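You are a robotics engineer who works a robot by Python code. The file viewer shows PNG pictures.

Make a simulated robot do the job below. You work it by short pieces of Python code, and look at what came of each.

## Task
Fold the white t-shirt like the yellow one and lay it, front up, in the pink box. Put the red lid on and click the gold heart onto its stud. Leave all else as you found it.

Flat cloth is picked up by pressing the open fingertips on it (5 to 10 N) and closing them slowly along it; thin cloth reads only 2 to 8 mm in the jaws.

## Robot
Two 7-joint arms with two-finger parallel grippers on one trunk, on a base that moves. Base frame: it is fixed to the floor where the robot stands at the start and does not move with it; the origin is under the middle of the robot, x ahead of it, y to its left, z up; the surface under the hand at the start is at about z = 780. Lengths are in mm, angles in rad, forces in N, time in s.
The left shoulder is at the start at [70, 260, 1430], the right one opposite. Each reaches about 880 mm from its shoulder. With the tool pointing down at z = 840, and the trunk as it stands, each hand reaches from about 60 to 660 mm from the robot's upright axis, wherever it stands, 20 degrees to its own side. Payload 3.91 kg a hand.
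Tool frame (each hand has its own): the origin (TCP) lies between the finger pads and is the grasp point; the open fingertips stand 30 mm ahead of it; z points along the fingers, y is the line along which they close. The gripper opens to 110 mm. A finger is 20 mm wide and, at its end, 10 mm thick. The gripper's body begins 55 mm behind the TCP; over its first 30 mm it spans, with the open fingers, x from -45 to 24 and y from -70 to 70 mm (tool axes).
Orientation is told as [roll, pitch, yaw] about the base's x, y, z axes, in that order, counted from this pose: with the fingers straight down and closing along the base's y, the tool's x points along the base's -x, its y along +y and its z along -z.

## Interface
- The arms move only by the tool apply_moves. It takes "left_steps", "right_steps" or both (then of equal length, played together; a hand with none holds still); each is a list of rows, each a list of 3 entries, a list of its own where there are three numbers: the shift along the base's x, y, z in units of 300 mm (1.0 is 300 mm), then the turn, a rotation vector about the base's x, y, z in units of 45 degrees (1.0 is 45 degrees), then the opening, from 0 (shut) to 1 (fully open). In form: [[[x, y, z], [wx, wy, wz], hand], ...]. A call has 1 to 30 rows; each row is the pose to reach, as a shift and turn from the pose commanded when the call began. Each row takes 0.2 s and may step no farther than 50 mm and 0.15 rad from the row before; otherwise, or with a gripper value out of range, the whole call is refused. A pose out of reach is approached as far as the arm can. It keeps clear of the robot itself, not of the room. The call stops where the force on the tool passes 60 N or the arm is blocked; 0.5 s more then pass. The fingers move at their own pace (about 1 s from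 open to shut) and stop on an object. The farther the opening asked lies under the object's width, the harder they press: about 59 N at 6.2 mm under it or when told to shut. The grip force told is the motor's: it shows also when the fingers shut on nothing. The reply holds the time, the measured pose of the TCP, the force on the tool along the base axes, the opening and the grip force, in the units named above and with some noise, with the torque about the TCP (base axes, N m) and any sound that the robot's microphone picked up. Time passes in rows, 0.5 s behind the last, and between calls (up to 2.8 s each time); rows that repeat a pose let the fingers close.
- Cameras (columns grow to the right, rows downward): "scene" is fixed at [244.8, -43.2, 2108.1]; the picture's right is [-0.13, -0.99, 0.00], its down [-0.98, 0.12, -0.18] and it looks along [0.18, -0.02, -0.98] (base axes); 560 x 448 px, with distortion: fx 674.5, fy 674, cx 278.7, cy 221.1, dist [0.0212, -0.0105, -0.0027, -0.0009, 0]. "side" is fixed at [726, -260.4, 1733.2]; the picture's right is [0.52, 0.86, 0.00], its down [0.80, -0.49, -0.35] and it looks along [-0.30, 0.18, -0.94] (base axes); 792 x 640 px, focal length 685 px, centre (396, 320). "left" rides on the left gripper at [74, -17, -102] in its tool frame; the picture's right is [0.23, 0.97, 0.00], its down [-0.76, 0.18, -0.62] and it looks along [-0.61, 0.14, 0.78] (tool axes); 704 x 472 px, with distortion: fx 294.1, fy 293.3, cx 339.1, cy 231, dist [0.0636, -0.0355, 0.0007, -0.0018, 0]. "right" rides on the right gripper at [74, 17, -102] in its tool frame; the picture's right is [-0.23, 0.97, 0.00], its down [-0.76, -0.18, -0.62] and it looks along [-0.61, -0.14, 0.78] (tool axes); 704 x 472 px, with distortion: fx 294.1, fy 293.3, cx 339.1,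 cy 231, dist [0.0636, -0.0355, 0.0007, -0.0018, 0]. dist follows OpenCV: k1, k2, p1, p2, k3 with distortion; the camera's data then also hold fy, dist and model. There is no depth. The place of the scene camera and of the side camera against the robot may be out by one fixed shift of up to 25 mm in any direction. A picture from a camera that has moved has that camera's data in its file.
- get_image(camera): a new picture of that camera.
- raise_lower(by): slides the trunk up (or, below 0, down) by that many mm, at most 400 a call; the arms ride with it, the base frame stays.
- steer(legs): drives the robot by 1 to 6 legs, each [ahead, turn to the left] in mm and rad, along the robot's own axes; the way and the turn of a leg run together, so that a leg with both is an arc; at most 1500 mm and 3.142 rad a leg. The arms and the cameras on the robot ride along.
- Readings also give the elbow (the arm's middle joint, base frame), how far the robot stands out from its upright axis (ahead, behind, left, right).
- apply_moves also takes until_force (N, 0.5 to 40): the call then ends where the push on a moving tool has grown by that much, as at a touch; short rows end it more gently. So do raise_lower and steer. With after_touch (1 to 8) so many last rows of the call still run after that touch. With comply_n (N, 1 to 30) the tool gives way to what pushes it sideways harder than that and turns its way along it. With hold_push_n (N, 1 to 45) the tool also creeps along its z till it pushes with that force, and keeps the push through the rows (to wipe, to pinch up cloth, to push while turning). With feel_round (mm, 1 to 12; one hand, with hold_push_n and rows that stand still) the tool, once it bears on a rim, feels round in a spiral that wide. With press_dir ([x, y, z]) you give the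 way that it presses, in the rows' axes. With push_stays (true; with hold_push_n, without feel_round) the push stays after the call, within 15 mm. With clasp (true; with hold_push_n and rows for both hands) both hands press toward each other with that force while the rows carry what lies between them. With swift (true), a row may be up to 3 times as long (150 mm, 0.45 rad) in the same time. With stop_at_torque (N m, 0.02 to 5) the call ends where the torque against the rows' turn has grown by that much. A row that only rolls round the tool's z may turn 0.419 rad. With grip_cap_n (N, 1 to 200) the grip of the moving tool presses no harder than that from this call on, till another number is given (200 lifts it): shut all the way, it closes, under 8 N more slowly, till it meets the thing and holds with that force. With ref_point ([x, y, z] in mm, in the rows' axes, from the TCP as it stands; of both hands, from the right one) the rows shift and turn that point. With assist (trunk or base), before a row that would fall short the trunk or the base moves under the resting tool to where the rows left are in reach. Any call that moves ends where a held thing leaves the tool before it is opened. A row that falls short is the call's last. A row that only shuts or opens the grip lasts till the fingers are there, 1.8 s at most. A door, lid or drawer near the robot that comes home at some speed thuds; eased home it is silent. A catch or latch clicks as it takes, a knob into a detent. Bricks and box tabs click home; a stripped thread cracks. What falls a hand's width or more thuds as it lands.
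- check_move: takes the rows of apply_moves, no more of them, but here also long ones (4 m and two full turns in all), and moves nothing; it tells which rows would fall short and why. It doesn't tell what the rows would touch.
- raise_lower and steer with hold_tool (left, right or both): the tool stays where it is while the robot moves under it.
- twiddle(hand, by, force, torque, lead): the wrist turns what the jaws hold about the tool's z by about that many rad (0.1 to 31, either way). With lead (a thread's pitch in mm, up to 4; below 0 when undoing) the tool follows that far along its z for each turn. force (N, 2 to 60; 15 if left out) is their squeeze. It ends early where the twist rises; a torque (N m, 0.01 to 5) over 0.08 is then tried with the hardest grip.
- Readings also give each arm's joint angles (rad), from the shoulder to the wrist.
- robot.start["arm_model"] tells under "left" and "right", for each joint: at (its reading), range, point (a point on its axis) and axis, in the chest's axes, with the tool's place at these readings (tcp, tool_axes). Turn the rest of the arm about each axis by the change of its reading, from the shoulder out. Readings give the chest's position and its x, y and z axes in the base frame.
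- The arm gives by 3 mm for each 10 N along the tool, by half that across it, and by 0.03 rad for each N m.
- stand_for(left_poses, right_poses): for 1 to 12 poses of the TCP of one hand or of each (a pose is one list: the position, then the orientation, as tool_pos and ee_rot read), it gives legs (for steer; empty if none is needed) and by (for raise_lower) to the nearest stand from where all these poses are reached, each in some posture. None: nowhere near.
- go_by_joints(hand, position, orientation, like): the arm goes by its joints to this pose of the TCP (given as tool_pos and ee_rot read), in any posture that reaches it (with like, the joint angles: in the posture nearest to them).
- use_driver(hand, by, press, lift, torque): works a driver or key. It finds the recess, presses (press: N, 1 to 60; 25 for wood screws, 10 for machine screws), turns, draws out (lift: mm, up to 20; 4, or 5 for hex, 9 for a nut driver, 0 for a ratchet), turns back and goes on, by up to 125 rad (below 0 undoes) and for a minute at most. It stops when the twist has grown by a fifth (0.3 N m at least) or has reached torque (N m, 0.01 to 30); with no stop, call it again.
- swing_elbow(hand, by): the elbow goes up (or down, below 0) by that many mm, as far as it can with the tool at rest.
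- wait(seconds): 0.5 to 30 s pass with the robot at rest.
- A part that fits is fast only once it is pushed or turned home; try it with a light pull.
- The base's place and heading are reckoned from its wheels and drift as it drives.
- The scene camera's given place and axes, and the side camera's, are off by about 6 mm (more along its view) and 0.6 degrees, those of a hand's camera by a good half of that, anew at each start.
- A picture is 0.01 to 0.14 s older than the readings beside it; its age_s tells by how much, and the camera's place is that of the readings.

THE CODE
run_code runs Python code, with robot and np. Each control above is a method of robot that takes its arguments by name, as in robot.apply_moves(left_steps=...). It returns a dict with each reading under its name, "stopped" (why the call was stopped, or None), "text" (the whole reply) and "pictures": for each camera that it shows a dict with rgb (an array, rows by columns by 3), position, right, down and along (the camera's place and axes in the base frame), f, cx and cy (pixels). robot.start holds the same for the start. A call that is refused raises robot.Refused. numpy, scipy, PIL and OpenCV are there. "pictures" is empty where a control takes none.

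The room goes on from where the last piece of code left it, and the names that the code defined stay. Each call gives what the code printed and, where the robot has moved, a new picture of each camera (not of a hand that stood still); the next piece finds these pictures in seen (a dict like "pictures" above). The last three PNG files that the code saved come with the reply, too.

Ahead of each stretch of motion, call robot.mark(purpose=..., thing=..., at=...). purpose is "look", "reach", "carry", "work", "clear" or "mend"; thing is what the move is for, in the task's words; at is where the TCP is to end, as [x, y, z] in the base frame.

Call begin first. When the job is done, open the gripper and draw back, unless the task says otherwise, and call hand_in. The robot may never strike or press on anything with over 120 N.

Request:
begin()

```text
The code runs in /workdir/runs/start0.
time_s: 0.0
left_tool_pos: [414.0, 328.0, 952.9]
left_ee_rot: [0.0, 0.0, 0.002]
left_contact_force: [0.0, 0.0, 0.0]
left_wrist_torque: [0.0, 0.0, 0.0]
left_gripper_width: 109.9
left_gripper_force: 0.0
left_joint angles: [1.045, 0.848, -1.578, 1.829, -1.253, -0.433, 2.485]
left_elbow: [307.0, 523.0, 1292.0]
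right_tool_pos: [451.3, -73.7, 986.8]
right_ee_rot: [0.0, 0.0, 0.0]
right_contact_force: [0.0, 0.0, 0.0]
right_wrist_torque: [0.0, 0.0, 0.0]
right_gripper_width: 109.9
right_gripper_force: 0.0
right_joint angles: [0.258, -0.087, -0.499, 1.74, 0.115, -2.011, 0.401]
right_elbow: [193.0, -212.0, 1074.0]
trunk travel left (down, up): [-940.0, 0.0]
robot x, y, heading: [0.2, -0.9, 0.004]
stands out: [500.0, 280.0, 590.0, 320.0]
chest position: [0.2, 0.2, 1429.9]
chest axes: [[1.0, 0.0, -0.0001], [0.0, 1.0, -0.0002], [0.0001, 0.0002, 1.0]]
at 0 s; pictures: scene, right, left, side
```

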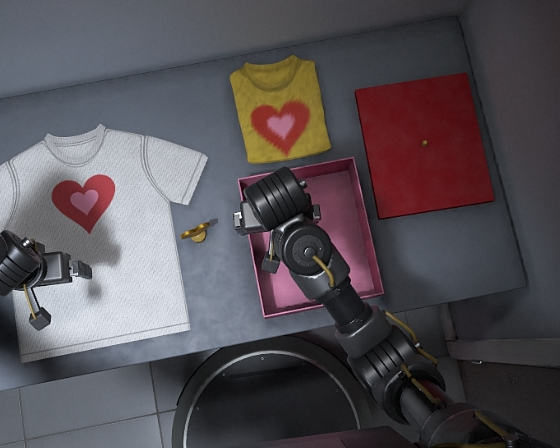

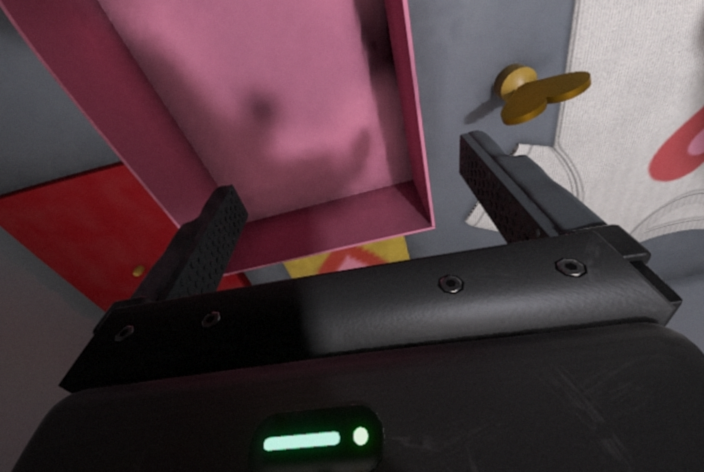

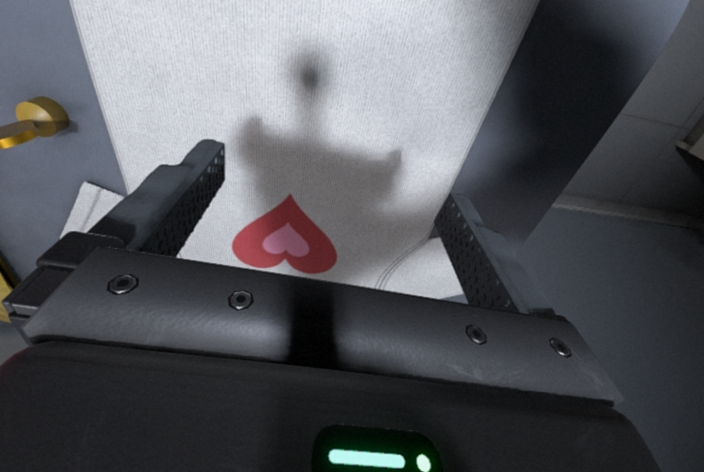

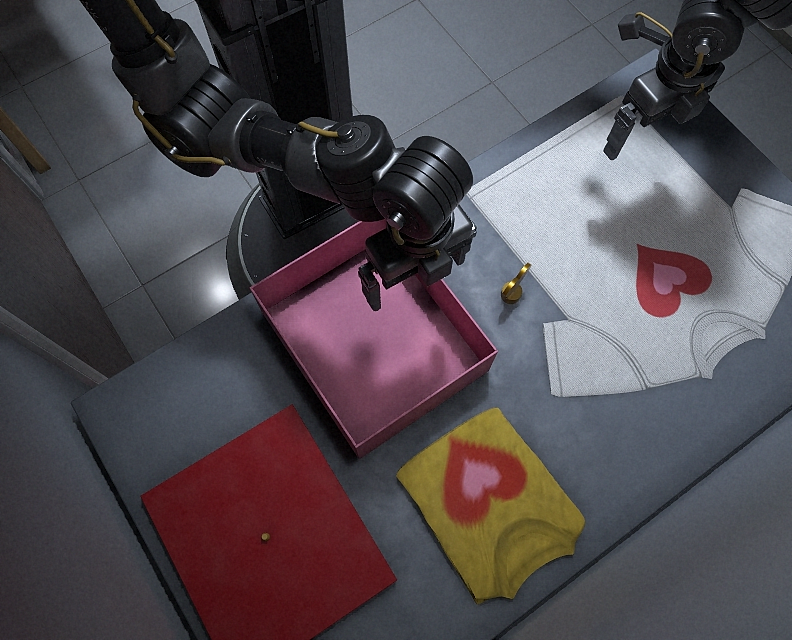

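```python
import numpy as np, cv2, os
from PIL import Image
print(robot.start.keys())
P=robot.start['pictures']
for k,v in P.items():
    print(k,{a:(b if a!='rgb' else b.shape) for a,b in v.items()})
print(robot.start['arm_model'])
def up(img,box,s,name):
    x0,y0,x1,y1=box
    im=Image.fromarray(img[y0:y1,x0:x1]).resize((int((x1-x0)*s),int((y1-y0)*s)),Image.BICUBIC)
    im.save(name)
up(P['scene']['rgb'],(0,0,560,448),2.5,'scene.png')
up(P['side']['rgb'],(0,0,792,640),2,'side.png')
print(os.getcwd())
```

```text
dict_keys(['stopped', 'text', 'time_s', 'left_tool_pos', 'left_ee_rot', 'left_contact_force', 'left_wrist_torque', 'left_gripper_width', 'left_gripper_force', 'left_joint angles', 'left_elbow', 'right_tool_pos', 'right_ee_rot', 'right_contact_force', 'right_wrist_torque', 'right_gripper_width', 'right_gripper_force', 'right_joint angles', 'right_elbow', 'trunk travel left (down, up)', 'robot x, y, heading', 'stands out', 'chest position', 'chest axes', 'pictures', 'arm_model'])
scene {'position': array([ 244.8,  -43.2, 2108.1]), 'right': array([-0.1262, -0.992 ,  0.    ]), 'down': array([-0.9755,  0.1241, -0.1815]), 'along': array([ 0.18  , -0.0229, -0.9834]), 'f': 674.5, 'cx': 278.7, 'cy': 221.1, 'fy': 674.0, 'dist': array([ 0.0212, -0.0105, -0.0027, -0.0009,  0.    ]), 'model': 'radial', 'age_s': 0.112, 'rgb': (448, 560, 3)}
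right {'position': array([ 376.6,  -56.1, 1088.9]), 'right': array([ 2.274e-01,  9.738e-01, -2.000e-04]), 'down': array([ 0.761 , -0.1777,  0.624 ]), 'along': array([ 0.6075, -0.142 , -0.7815]), 'f': 294.1, 'cx': 339.1, 'cy': 231.0, 'fy': 293.3, 'dist': array([ 0.0636, -0.0355,  0.0007, -0.0018,  0.    ]), 'model': 'radial', 'age_s': 0.032, 'rgb': (472, 704, 3)}
left {'position': array([ 339.9,  310.8, 1054.6]), 'right': array([-2.284e-01,  9.736e-01,  1.000e-04]), 'down': array([0.7609, 0.1784, 0.6238]), 'along': array([ 0.6073,  0.1427, -0.7816]), 'f': 294.1, 'cx': 339.1, 'cy': 231.0, 'fy': 293.3, 'dist': array([ 0.0636, -0.0355,  0.0007, -0.0018,  0.    ]), 'model': 'radial', 'age_s': 0.048, 'rgb': (472, 704, 3)}
side {'position': array([ 726. , -260.4, 1733.2]), 'right': array([0.5176, 0.8556, 0.    ]), 'down': array([ 0.8022, -0.4853, -0.3477]), 'along': array([-0.2975,  0.18  , -0.9376]), 'f': 684.7, 'cx': 396.0, 'cy': 320.0, 'age_s': 0.088, 'rgb': (640, 792, 3)}
{'left': {'at': [1.04475, 0.84753, -1.57708, 1.82998, -1.25315, -0.43354, 2.48517], 'range': [[-1.15192, 2.96706], [-0.40143, 2.56563], [-2.56563, 2.56563], [0.03491, 2.51327], [-1.46608, 1.46608], [-2.00713, 2.00713], [-3.00197, 3.00197]], 'point': [[69.8, 187.6, 0.1], [69.8, 259.9, 0.1], [134.8, 345.0, -37.6], [306.4, 523.1, -137.4], [439.4, 347.3, -216.3], [413.6, 327.5, -286.7], [413.7, 327.5, -341.7]], 'axis': [[0.0, -1.0, -0.0002], [0.502, -0.0001, 0.8649], [-0.5724, -0.7497, 0.3321], [-0.5061, 0.0043, -0.8624], [-0.7185, -0.5552, 0.4189], [-0.6112, 0.7915, 0.0005], [-0.0007, -0.0012, 1.0]], 'slides': [False, False, False, False, False, False, False], 'tcp': [413.8, 327.7, -476.7], 'tool_axes': [[-1.0, -0.0012, -0.0007], [-0.0012, 1.0, 0.0012], [0.0007, 0.0012, -1.0]]}, 'right': {'at': [0.25901, -0.08744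, -0.50004, 1.73922, 0.11467, -2.00975, 0.4016], 'range': [[-1.15192, 2.96706], [-0.40143, 2.56563], [-2.56563, 2.56563], [0.03491, 2.51327], [-1.46608, 1.46608], [-2.00713, 2.00713], [-3.00197, 3.00197]], 'point': [[69.8, -188.0, 0.1], [69.8, -260.4, 0.0], [98.8, -250.5, -109.3], [192.4, -212.5, -356.1], [386.2, -101.5, -285.9], [450.8, -74.1, -252.9], [450.8, -74.1, -307.9]], 'axis': [[0.0, -1.0, -0.0002], [-0.9666, 0.0, -0.2563], [0.2553, 0.0874, -0.9629], [0.483, -0.8742, 0.0487], [0.3921, 0.1663, -0.9047], [0.3903, -0.9207, 0.0], [0.0009, 0.0004, -1.0]], 'slides': [False, False, False, False, False, False, False], 'tcp': [451.0, -74.0, -442.9], 'tool_axes': [[-1.0, 0.0005, -0.0009], [0.0005, 1.0, 0.0004], [0.0009, 0.0004, -1.0]]}}
/workdir/runs/start0
at 0 s; pictures: scene.png, side.png
```

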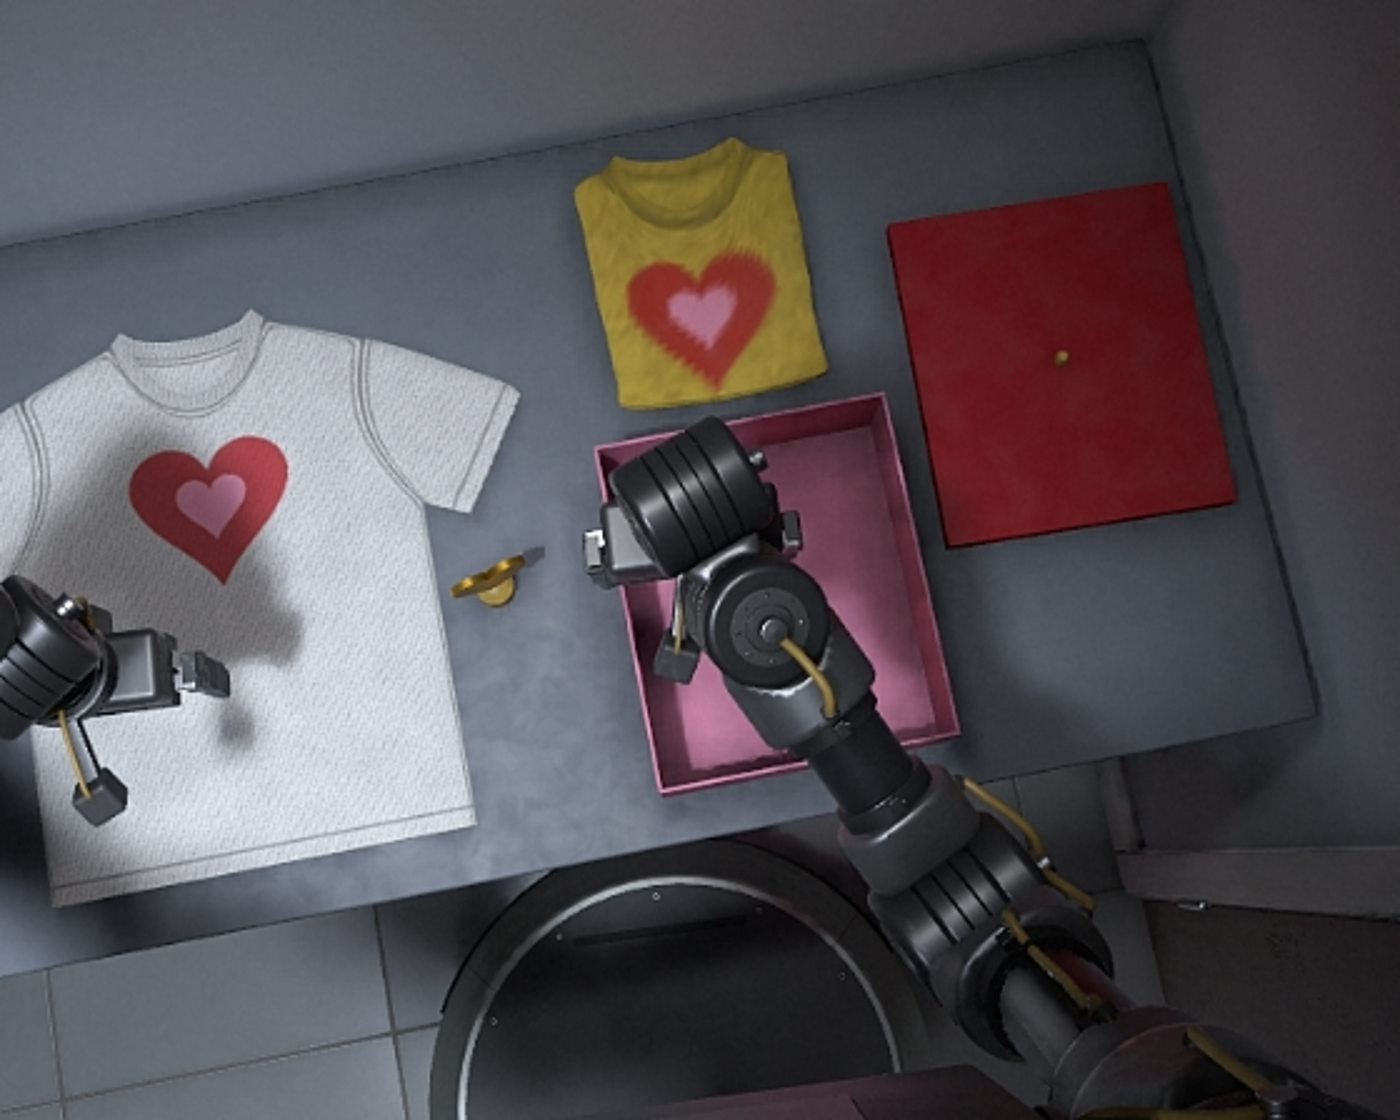

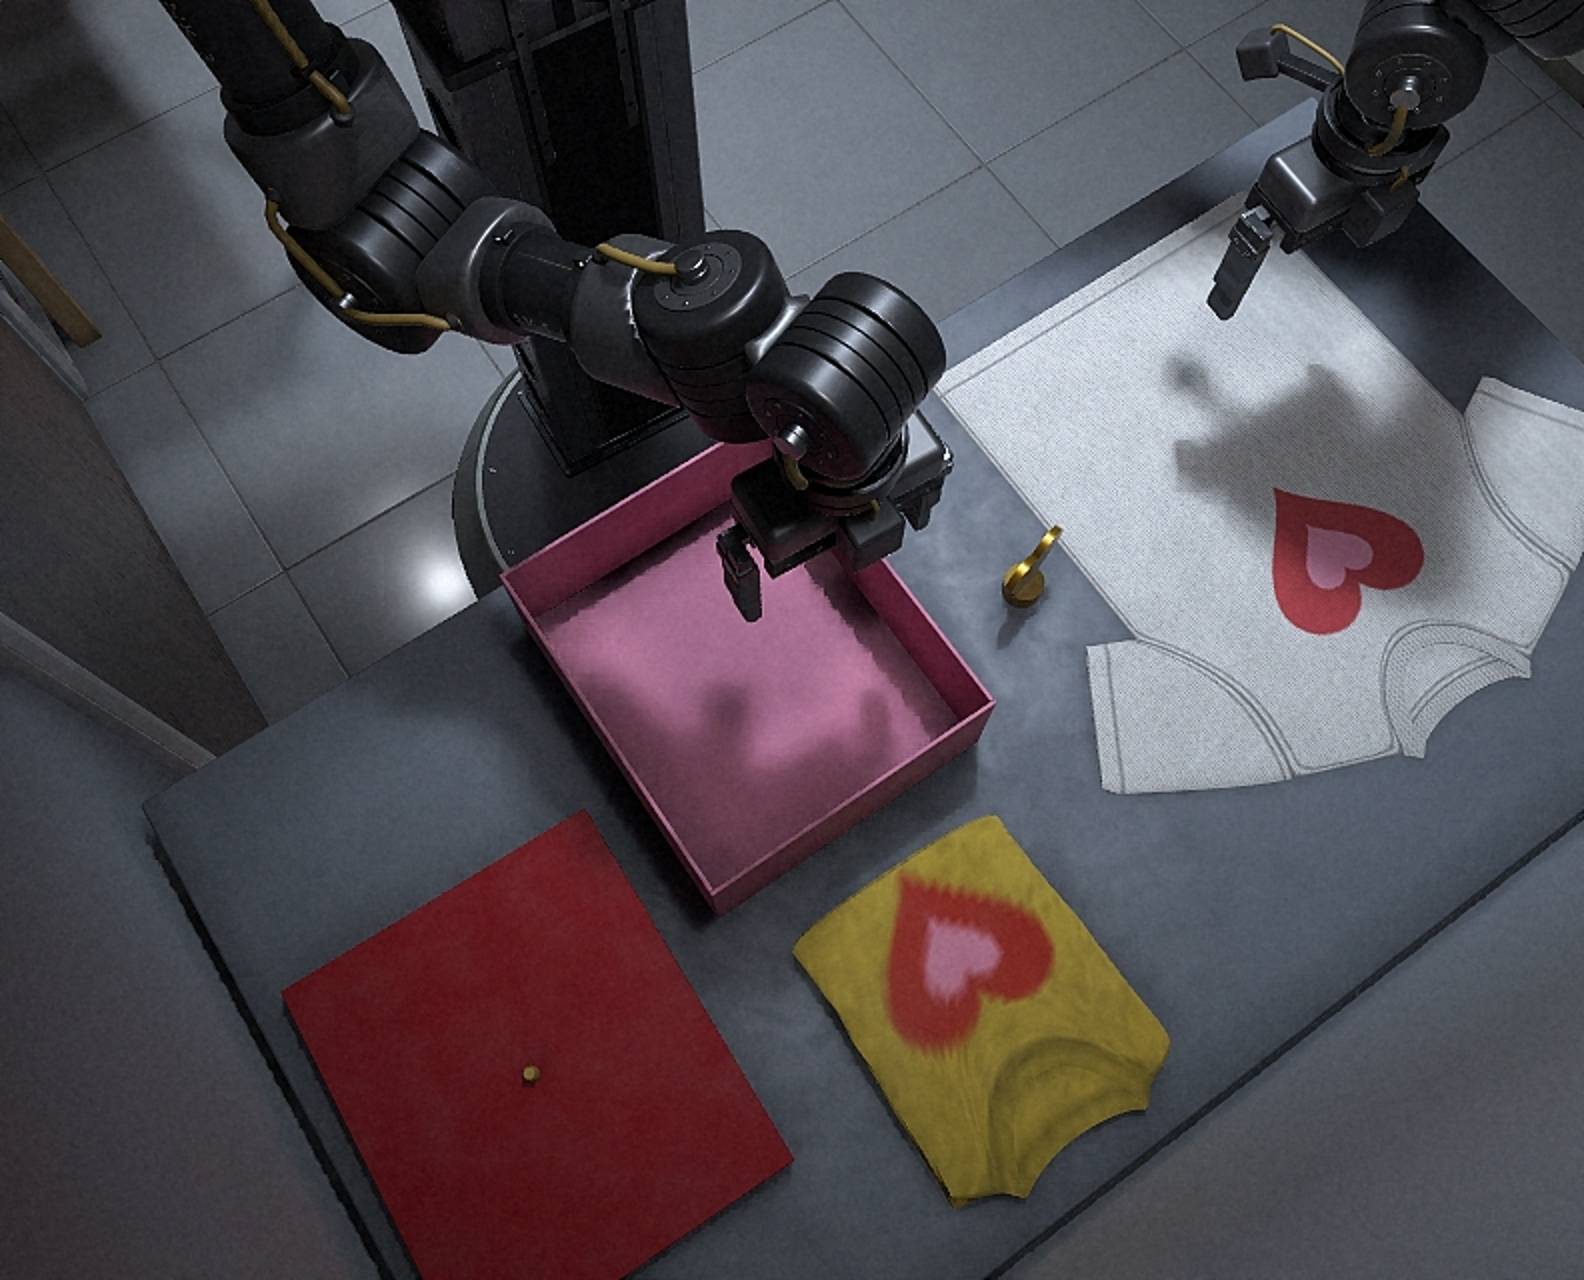

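```python
def Kd(c):
    K=np.array([[c['f'],0,c['cx']],[0,c.get('fy',c['f']),c['cy']],[0,0,1.]])
    d=np.array(c.get('dist',np.zeros(5)),float)
    return K,d
def Rm(c): return np.array([c['right'],c['down'],c['along']],float)
def ray(c,uv):
    K,d=Kd(c)
    p=cv2.undistortPoints(np.array(uv,float).reshape(-1,1,2),K,d).reshape(-1,2)
    v=np.c_[p,np.ones(len(p))]@Rm(c)
    return v/np.linalg.norm(v,axis=1,keepdims=True)
def bp(c,uv,z):
    v=ray(c,uv);o=np.array(c['position'],float)
    t=(z-o[2])/v[:,2]
    r=o+v*t[:,None]
    return r[0] if np.ndim(uv)==1 else r
def proj(c,X):
    X=np.array(X,float).reshape(-1,3)
    q=(X-np.array(c['position']))@Rm(c).T
    K,d=Kd(c)
    x=q[:,0]/q[:,2];y=q[:,1]/q[:,2];r2=x*x+y*y
    f=1+d[0]*r2+d[1]*r2**2+d[4]*r2**3
    xd=x*f+2*d[2]*x*y+d[3]*(r2+2*x*x);yd=y*f+d[2]*(r2+2*y*y)+2*d[3]*x*y
    uv=np.c_[K[0,0]*xd+K[0,2],K[1,1]*yd+K[1,2]]
    uv[(q[:,2]<=0)|(r2>3.0)]=-1e4
    return uv
def tri(obs):
    A=np.zeros((3,3));b=np.zeros(3);L=[]
    for c,uv in obs:
        v=ray(c,uv)[0];o=np.array(c['position'],float)
        M=np.eye(3)-np.outer(v,v);A+=M;b+=M@o;L.append((M,o))
    X=np.linalg.solve(A,b)
    return X,[float(np.linalg.norm(M@(X-o))) for M,o in L]
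def ortho(c,z,xr,yr,s=1.5,name=None,grid=50,gain=1.0):
    # picture: up=+x, left=+y
    xs=np.arange(xr[1],xr[0],-1/s);ys=np.arange(yr[1],yr[0],-1/s)
    Y,X=np.meshgrid(ys,xs)
    uv=proj(c,np.c_[X.ravel(),Y.ravel(),np.full(X.size,z)]).astype(np.float32)
    im=cv2.remap(c['rgb'],uv[:,0].reshape(X.shape),uv[:,1].reshape(X.shape),cv2.INTER_CUBIC)
    im=np.clip(im.astype(float)*gain,0,255).astype(np.uint8)
    if grid:
        ov=im.copy()
        for x in range(int(np.ceil(xr[0]/grid))*grid,int(xr[1]),grid):
            r=int(round((xr[1]-x)*s));cv2.line(ov,(0,r),(im.shape[1],r),(0,255,255),1)
        for y in range(int(np.ceil(yr[0]/grid))*grid,int(yr[1]),grid):
            r=int(round((yr[1]-y)*s));cv2.line(ov,(r,0),(r,im.shape[0]),(0,255,255),1)
        im=cv2.addWeighted(im,0.75,ov,0.25,0)
        for x in range(int(np.ceil(xr[0]/grid))*grid,int(xr[1]),grid):
            r=int(round((xr[1]-x)*s));cv2.putText(im,str(x),(2,r-2),cv2.FONT_HERSHEY_SIMPLEX,0.4,(0,255,0),1)
        for y in range(int(np.ceil(yr[0]/grid))*grid,int(yr[1]),grid):
            r=int(round((yr[1]-y)*s));cv2.putText(im,str(y),(r+2,12),cv2.FONT_HERSHEY_SIMPLEX,0.4,(0,255,0),1)
    if name: Image.fromarray(im).save(name)
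    return im
ortho(P['scene'],780,(150,900),(-650,750),1.2,'o_scene.png',gain=1.3)
ortho(P['side'],780,(150,900),(-650,750),1.2,'o_side.png',gain=1.3)
ortho(P['left'],780,(150,900),(-100,750),1.2,'o_left.png');
```

```text
at 0 s; pictures: o_scene.png, o_side.png, o_left.png
```

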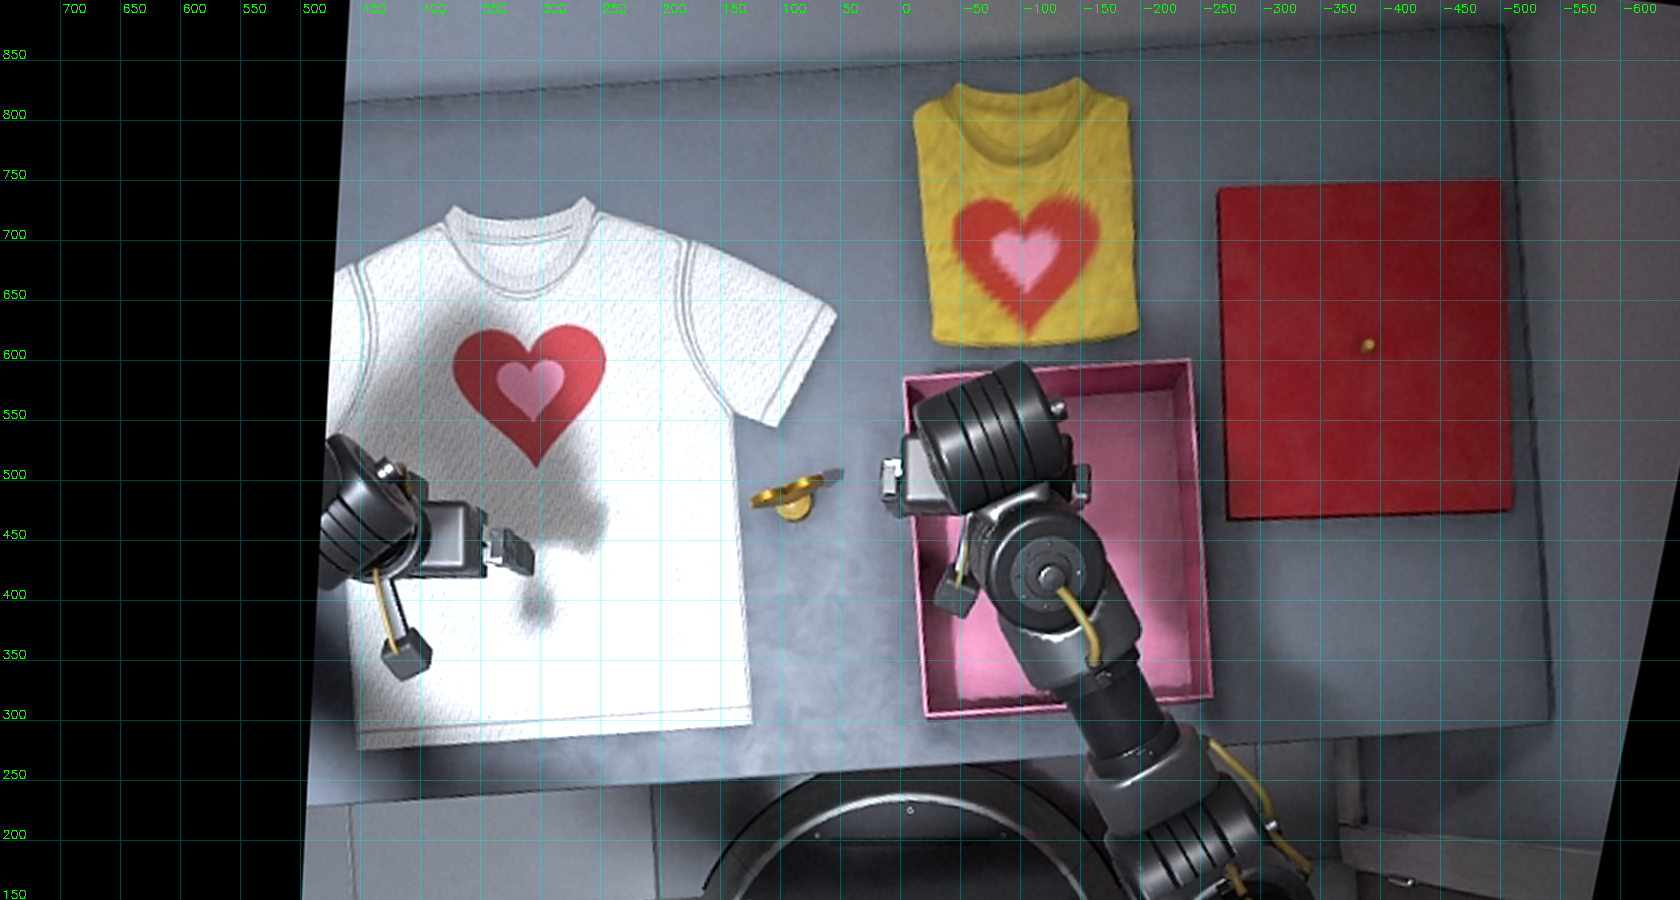

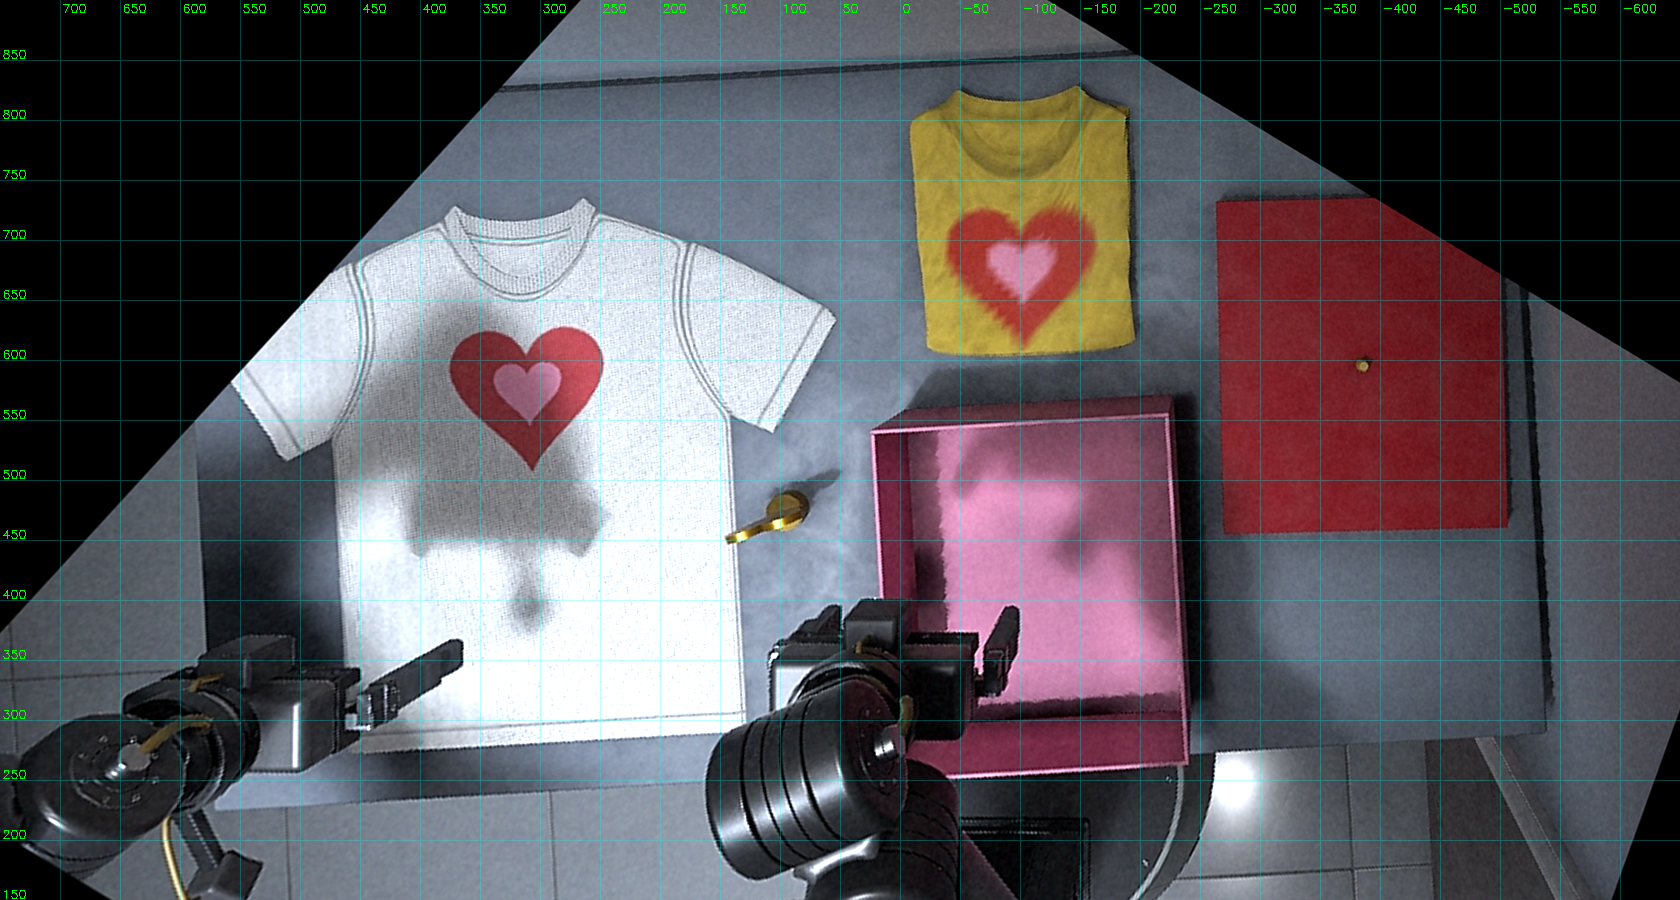

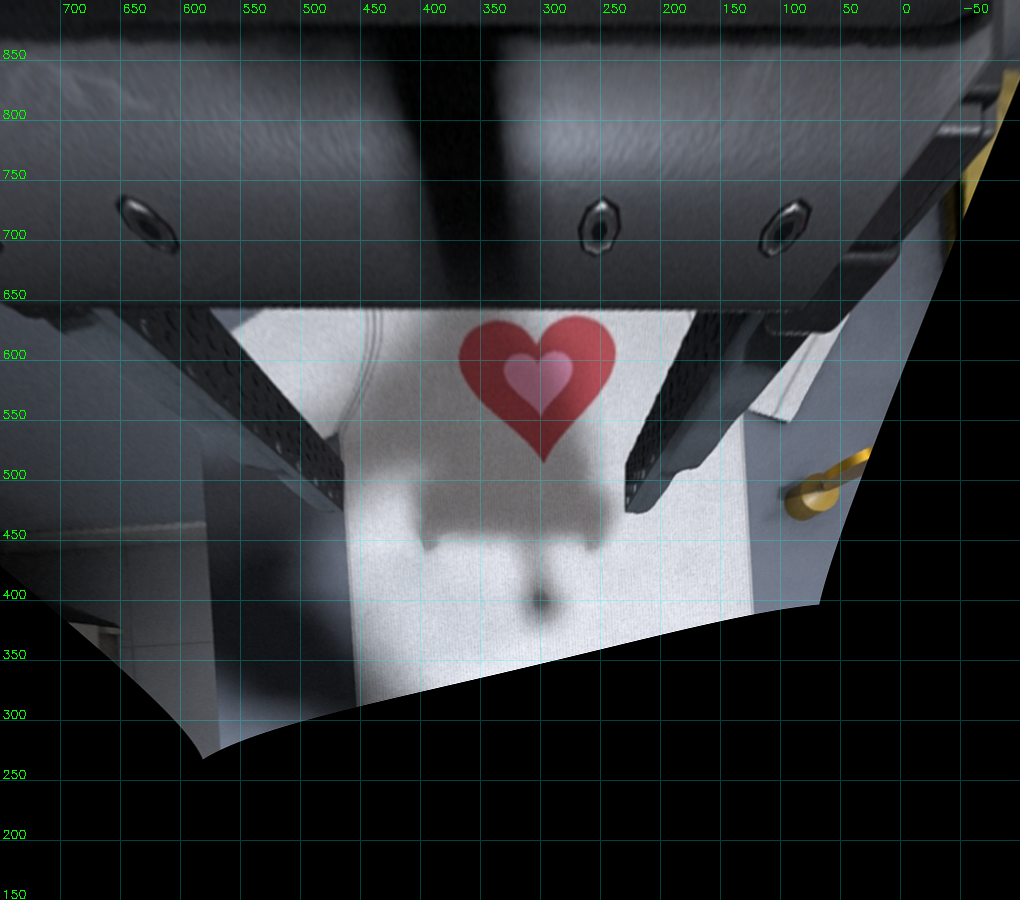

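```python
def avg(cam,n=6):
    ims=[];c=None
    for i in range(n):
        r=robot.get_image(camera=cam)
        c=r['pictures'][cam] if 'pictures' in r else r
        ims.append(c['rgb'].astype(float))
    c=dict(c);c['rgb']=np.clip(np.mean(ims,0),0,255).astype(np.uint8)
    return c
r=robot.get_image(camera='side');print(r.keys(), r.get('time_s'), r['text'][:300])
S0={k:avg(k) for k in ['scene','side','left','right']}
def gam(im,g=0.7): return (255*(im/255.)**g).astype(np.uint8)
up(gam(S0['side']['rgb']),(380,390,600,620),5,'a.png')
up(gam(S0['scene']['rgb']),(170,40,520,330),4,'b.png')
c=dict(S0['side']);c['rgb']=gam(c['rgb'],0.6)
ortho(c,0,(-1300,600),(-1000,1600),0.5,'c.png',grid=200);
```

```text
dict_keys(['stopped', 'text', 'taken', 'pictures']) None taken
at 0 s; pictures: a.png, b.png, c.png
```

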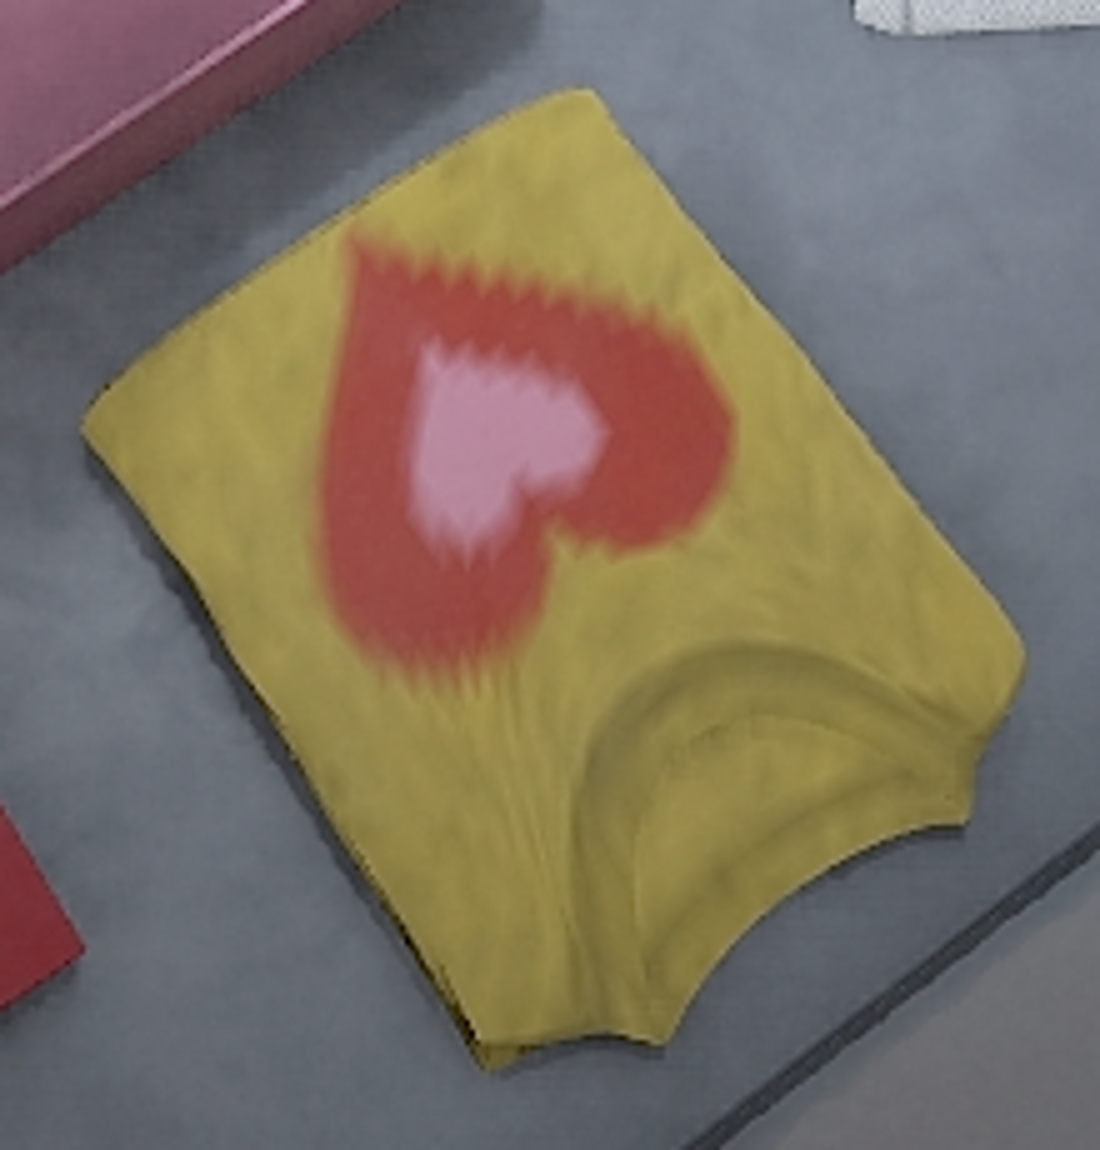

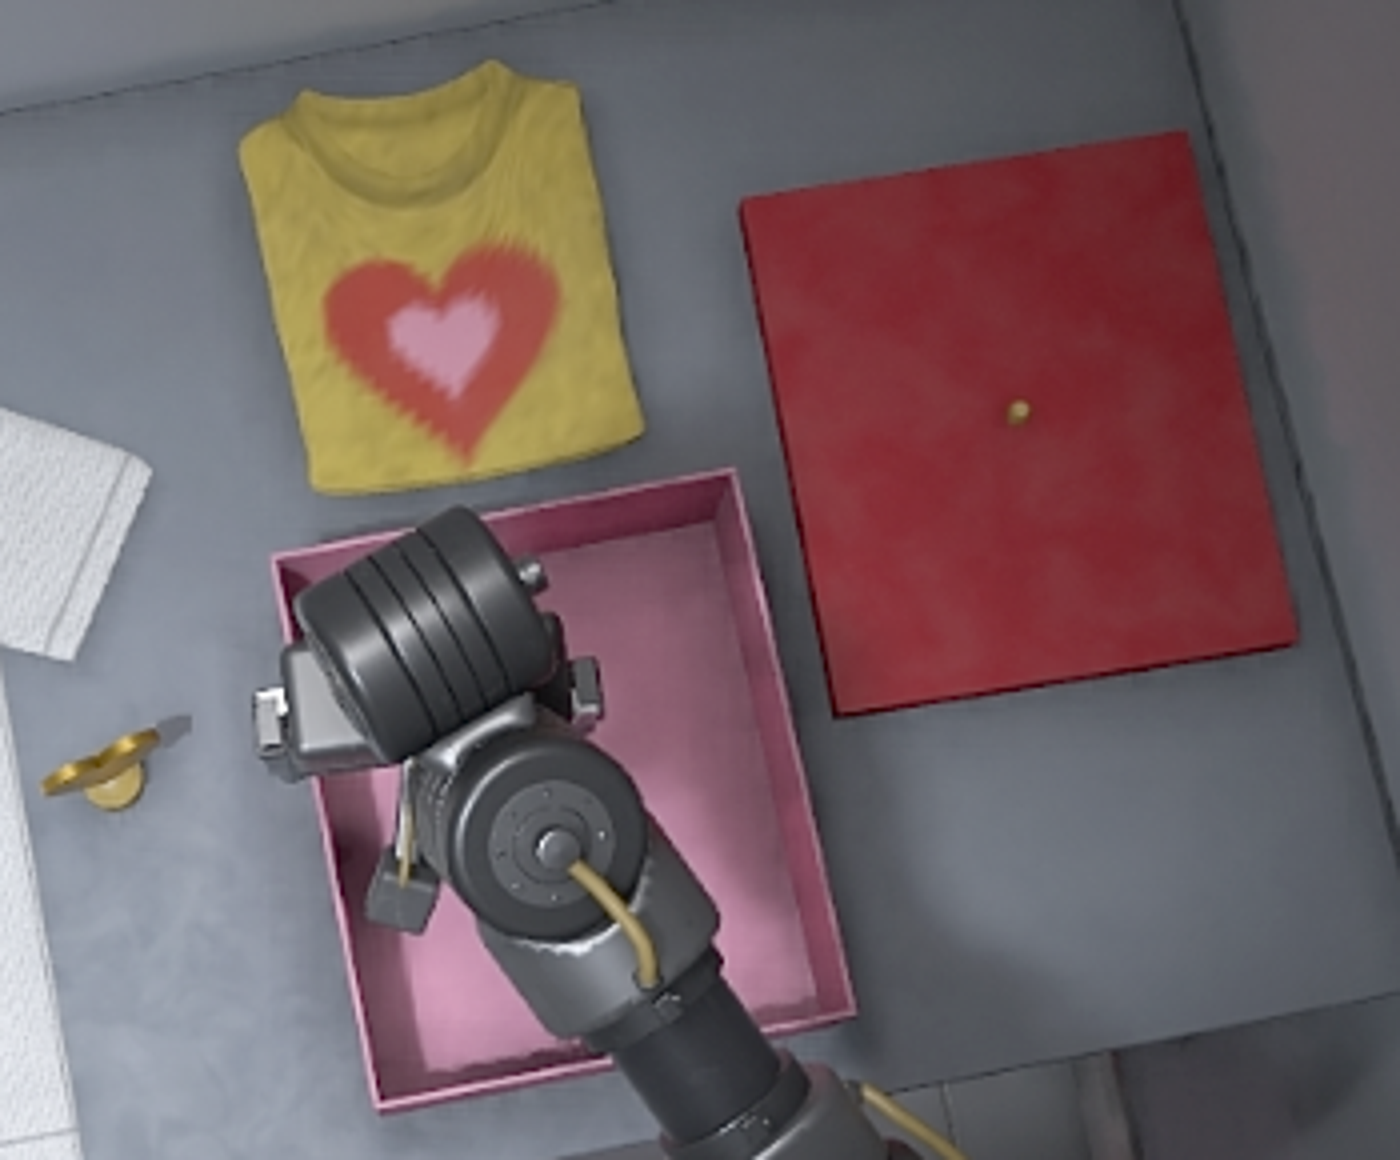

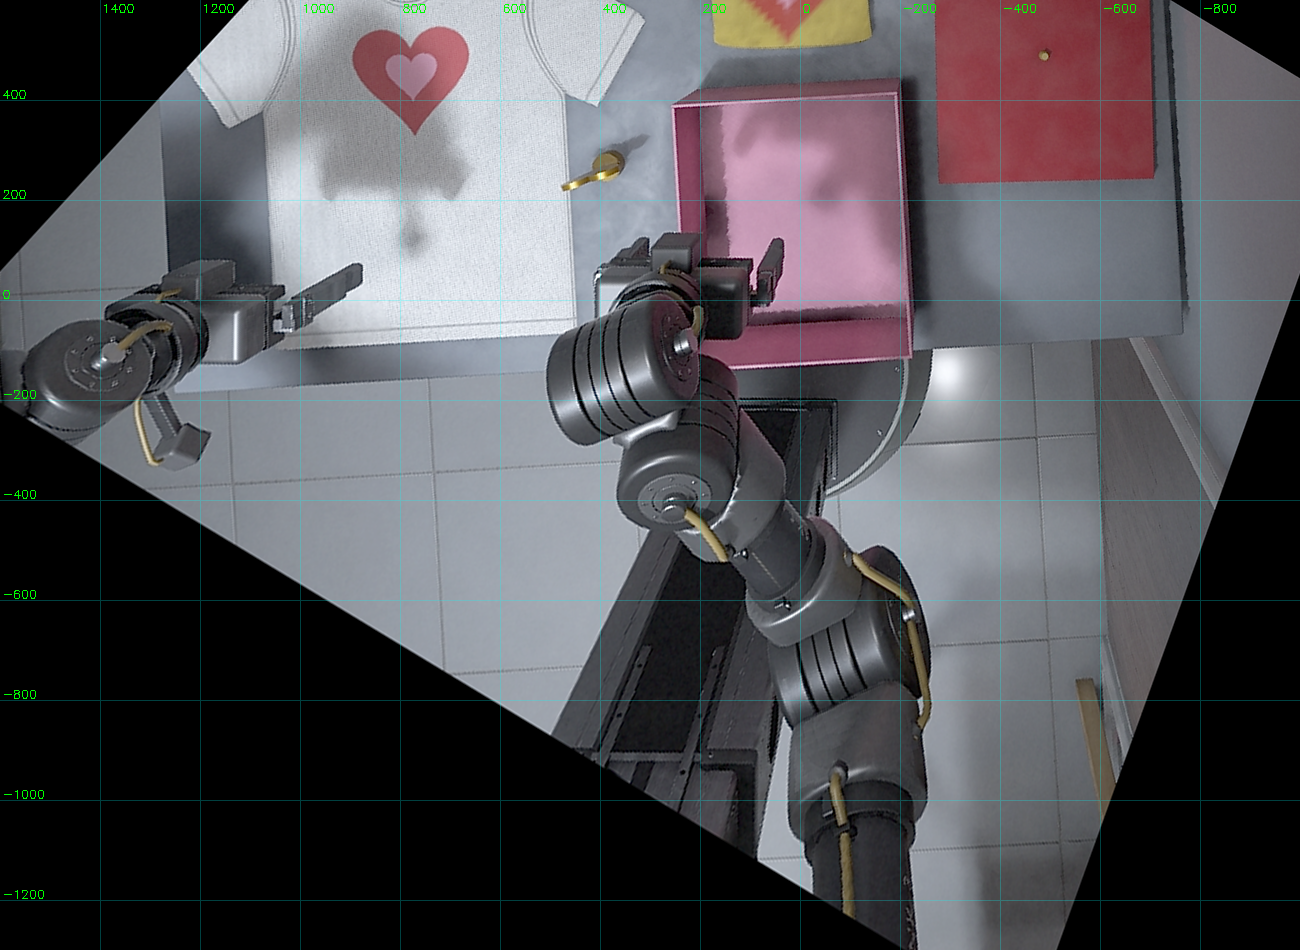

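```python
ims=[ortho(S0[k],781,(430,700),(30,480),2.0,None) for k in ['scene','side','left','right']]
Image.fromarray(np.vstack([np.hstack(ims[:2]),np.hstack(ims[2:])])).save('a.png')
from scipy.spatial.transform import Rotation as Rot
AM=robot.start['arm_model']
def rod(a,t):
    K=np.array([[0,-a[2],a[1]],[a[2],0,-a[0]],[-a[1],a[0],0]])
    return np.eye(3)+np.sin(t)*K+(1-np.cos(t))*K@K
ARM={h:dict(at=np.array(AM[h]['at']),rg=np.array(AM[h]['range']),pt=np.array(AM[h]['point']),
   ax=np.array(AM[h]['axis'])/np.linalg.norm(AM[h]['axis'],axis=1,keepdims=True),tcp=np.array(AM[h]['tcp']),
   R=Rot.from_matrix(np.array(AM[h]['tool_axes']).T).as_matrix()) for h in ['left','right']}
def fk(h,q):
    A=ARM[h];R=np.eye(3);t=np.zeros(3);pts=[];axs=[]
    for i in range(7):
        pts.append(R@A['pt'][i]+t);axs.append(R@A['ax'][i])
        Ri=rod(A['ax'][i],q[i]-A['at'][i]);ti=A['pt'][i]-Ri@A['pt'][i]
        t=R@ti+t;R=R@Ri
    return R@A['tcp']+t,R@A['R'],np.array(pts),np.array(axs)
for h in ARM:
    p,R,pts,axs=fk(h,np.zeros(7));print(h,p.round(),R.round(2));print(pts.round());print(axs.round(2))
R0=np.diag([-1.,1,-1])
def Rtool(rpy): return Rot.from_euler('xyz',rpy).as_matrix()@R0
def pose(x,y,z,yaw=0,roll=0,pitch=0): return [x,y,z,roll,pitch,yaw]
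for name,L,Rr in [('left fold',[pose(690,400,812,.06),pose(700,230,985,.06)],[pose(300,378,812,.06),pose(310,205,985,.06)]),
                 ('both folds',[pose(690,400,812,.06),pose(700,230,985,.06),pose(700,230,812,.06),pose(690,400,985,.06)],[pose(300,378,812,.06),pose(310,205,985,.06),pose(310,205,812,.06),pose(300,378,985,.06)])]:
    r=robot.stand_for(left_poses=L,right_poses=Rr);print(name,r['text'])
```

```text
left [  70.  260. -878.] [[-1.  0.  0.]
 [ 0.  1.  0.]
 [-0.  0. -1.]]
[[  70.  188.    0.]
 [  70.  260.    0.]
 [  70.  260. -113.]
 [ 101.  260. -378.]
 [  70.  260. -610.]
 [  70.  260. -688.]
 [  70.  260. -743.]]
[[ 0. -1. -0.]
 [ 1.  0.  0.]
 [-0. -0.  1.]
 [-0. -1. -0.]
 [ 1. -0.  0.]
 [-0. -1. -0.]
 [-0. -0.  1.]]
right [  70. -260. -878.] [[-1. -0.  0.]
 [-0.  1.  0.]
 [-0.  0. -1.]]
[[  70. -188.    0.]
 [  70. -260.    0.]
 [  70. -260. -114.]
 [ 101. -260. -378.]
 [  70. -260. -610.]
 [  70. -260. -688.]
 [  70. -260. -743.]]
[[ 0. -1. -0.]
 [-1. -0. -0.]
 [ 0.  0. -1.]
 [-0. -1. -0.]
 [-1.  0. -0.]
 [-0. -1. -0.]
 [ 0.  0. -1.]]
left fold legs: None
by: None
both folds legs: None
by: None
at 0 s; pictures: scene, side, a.png
```

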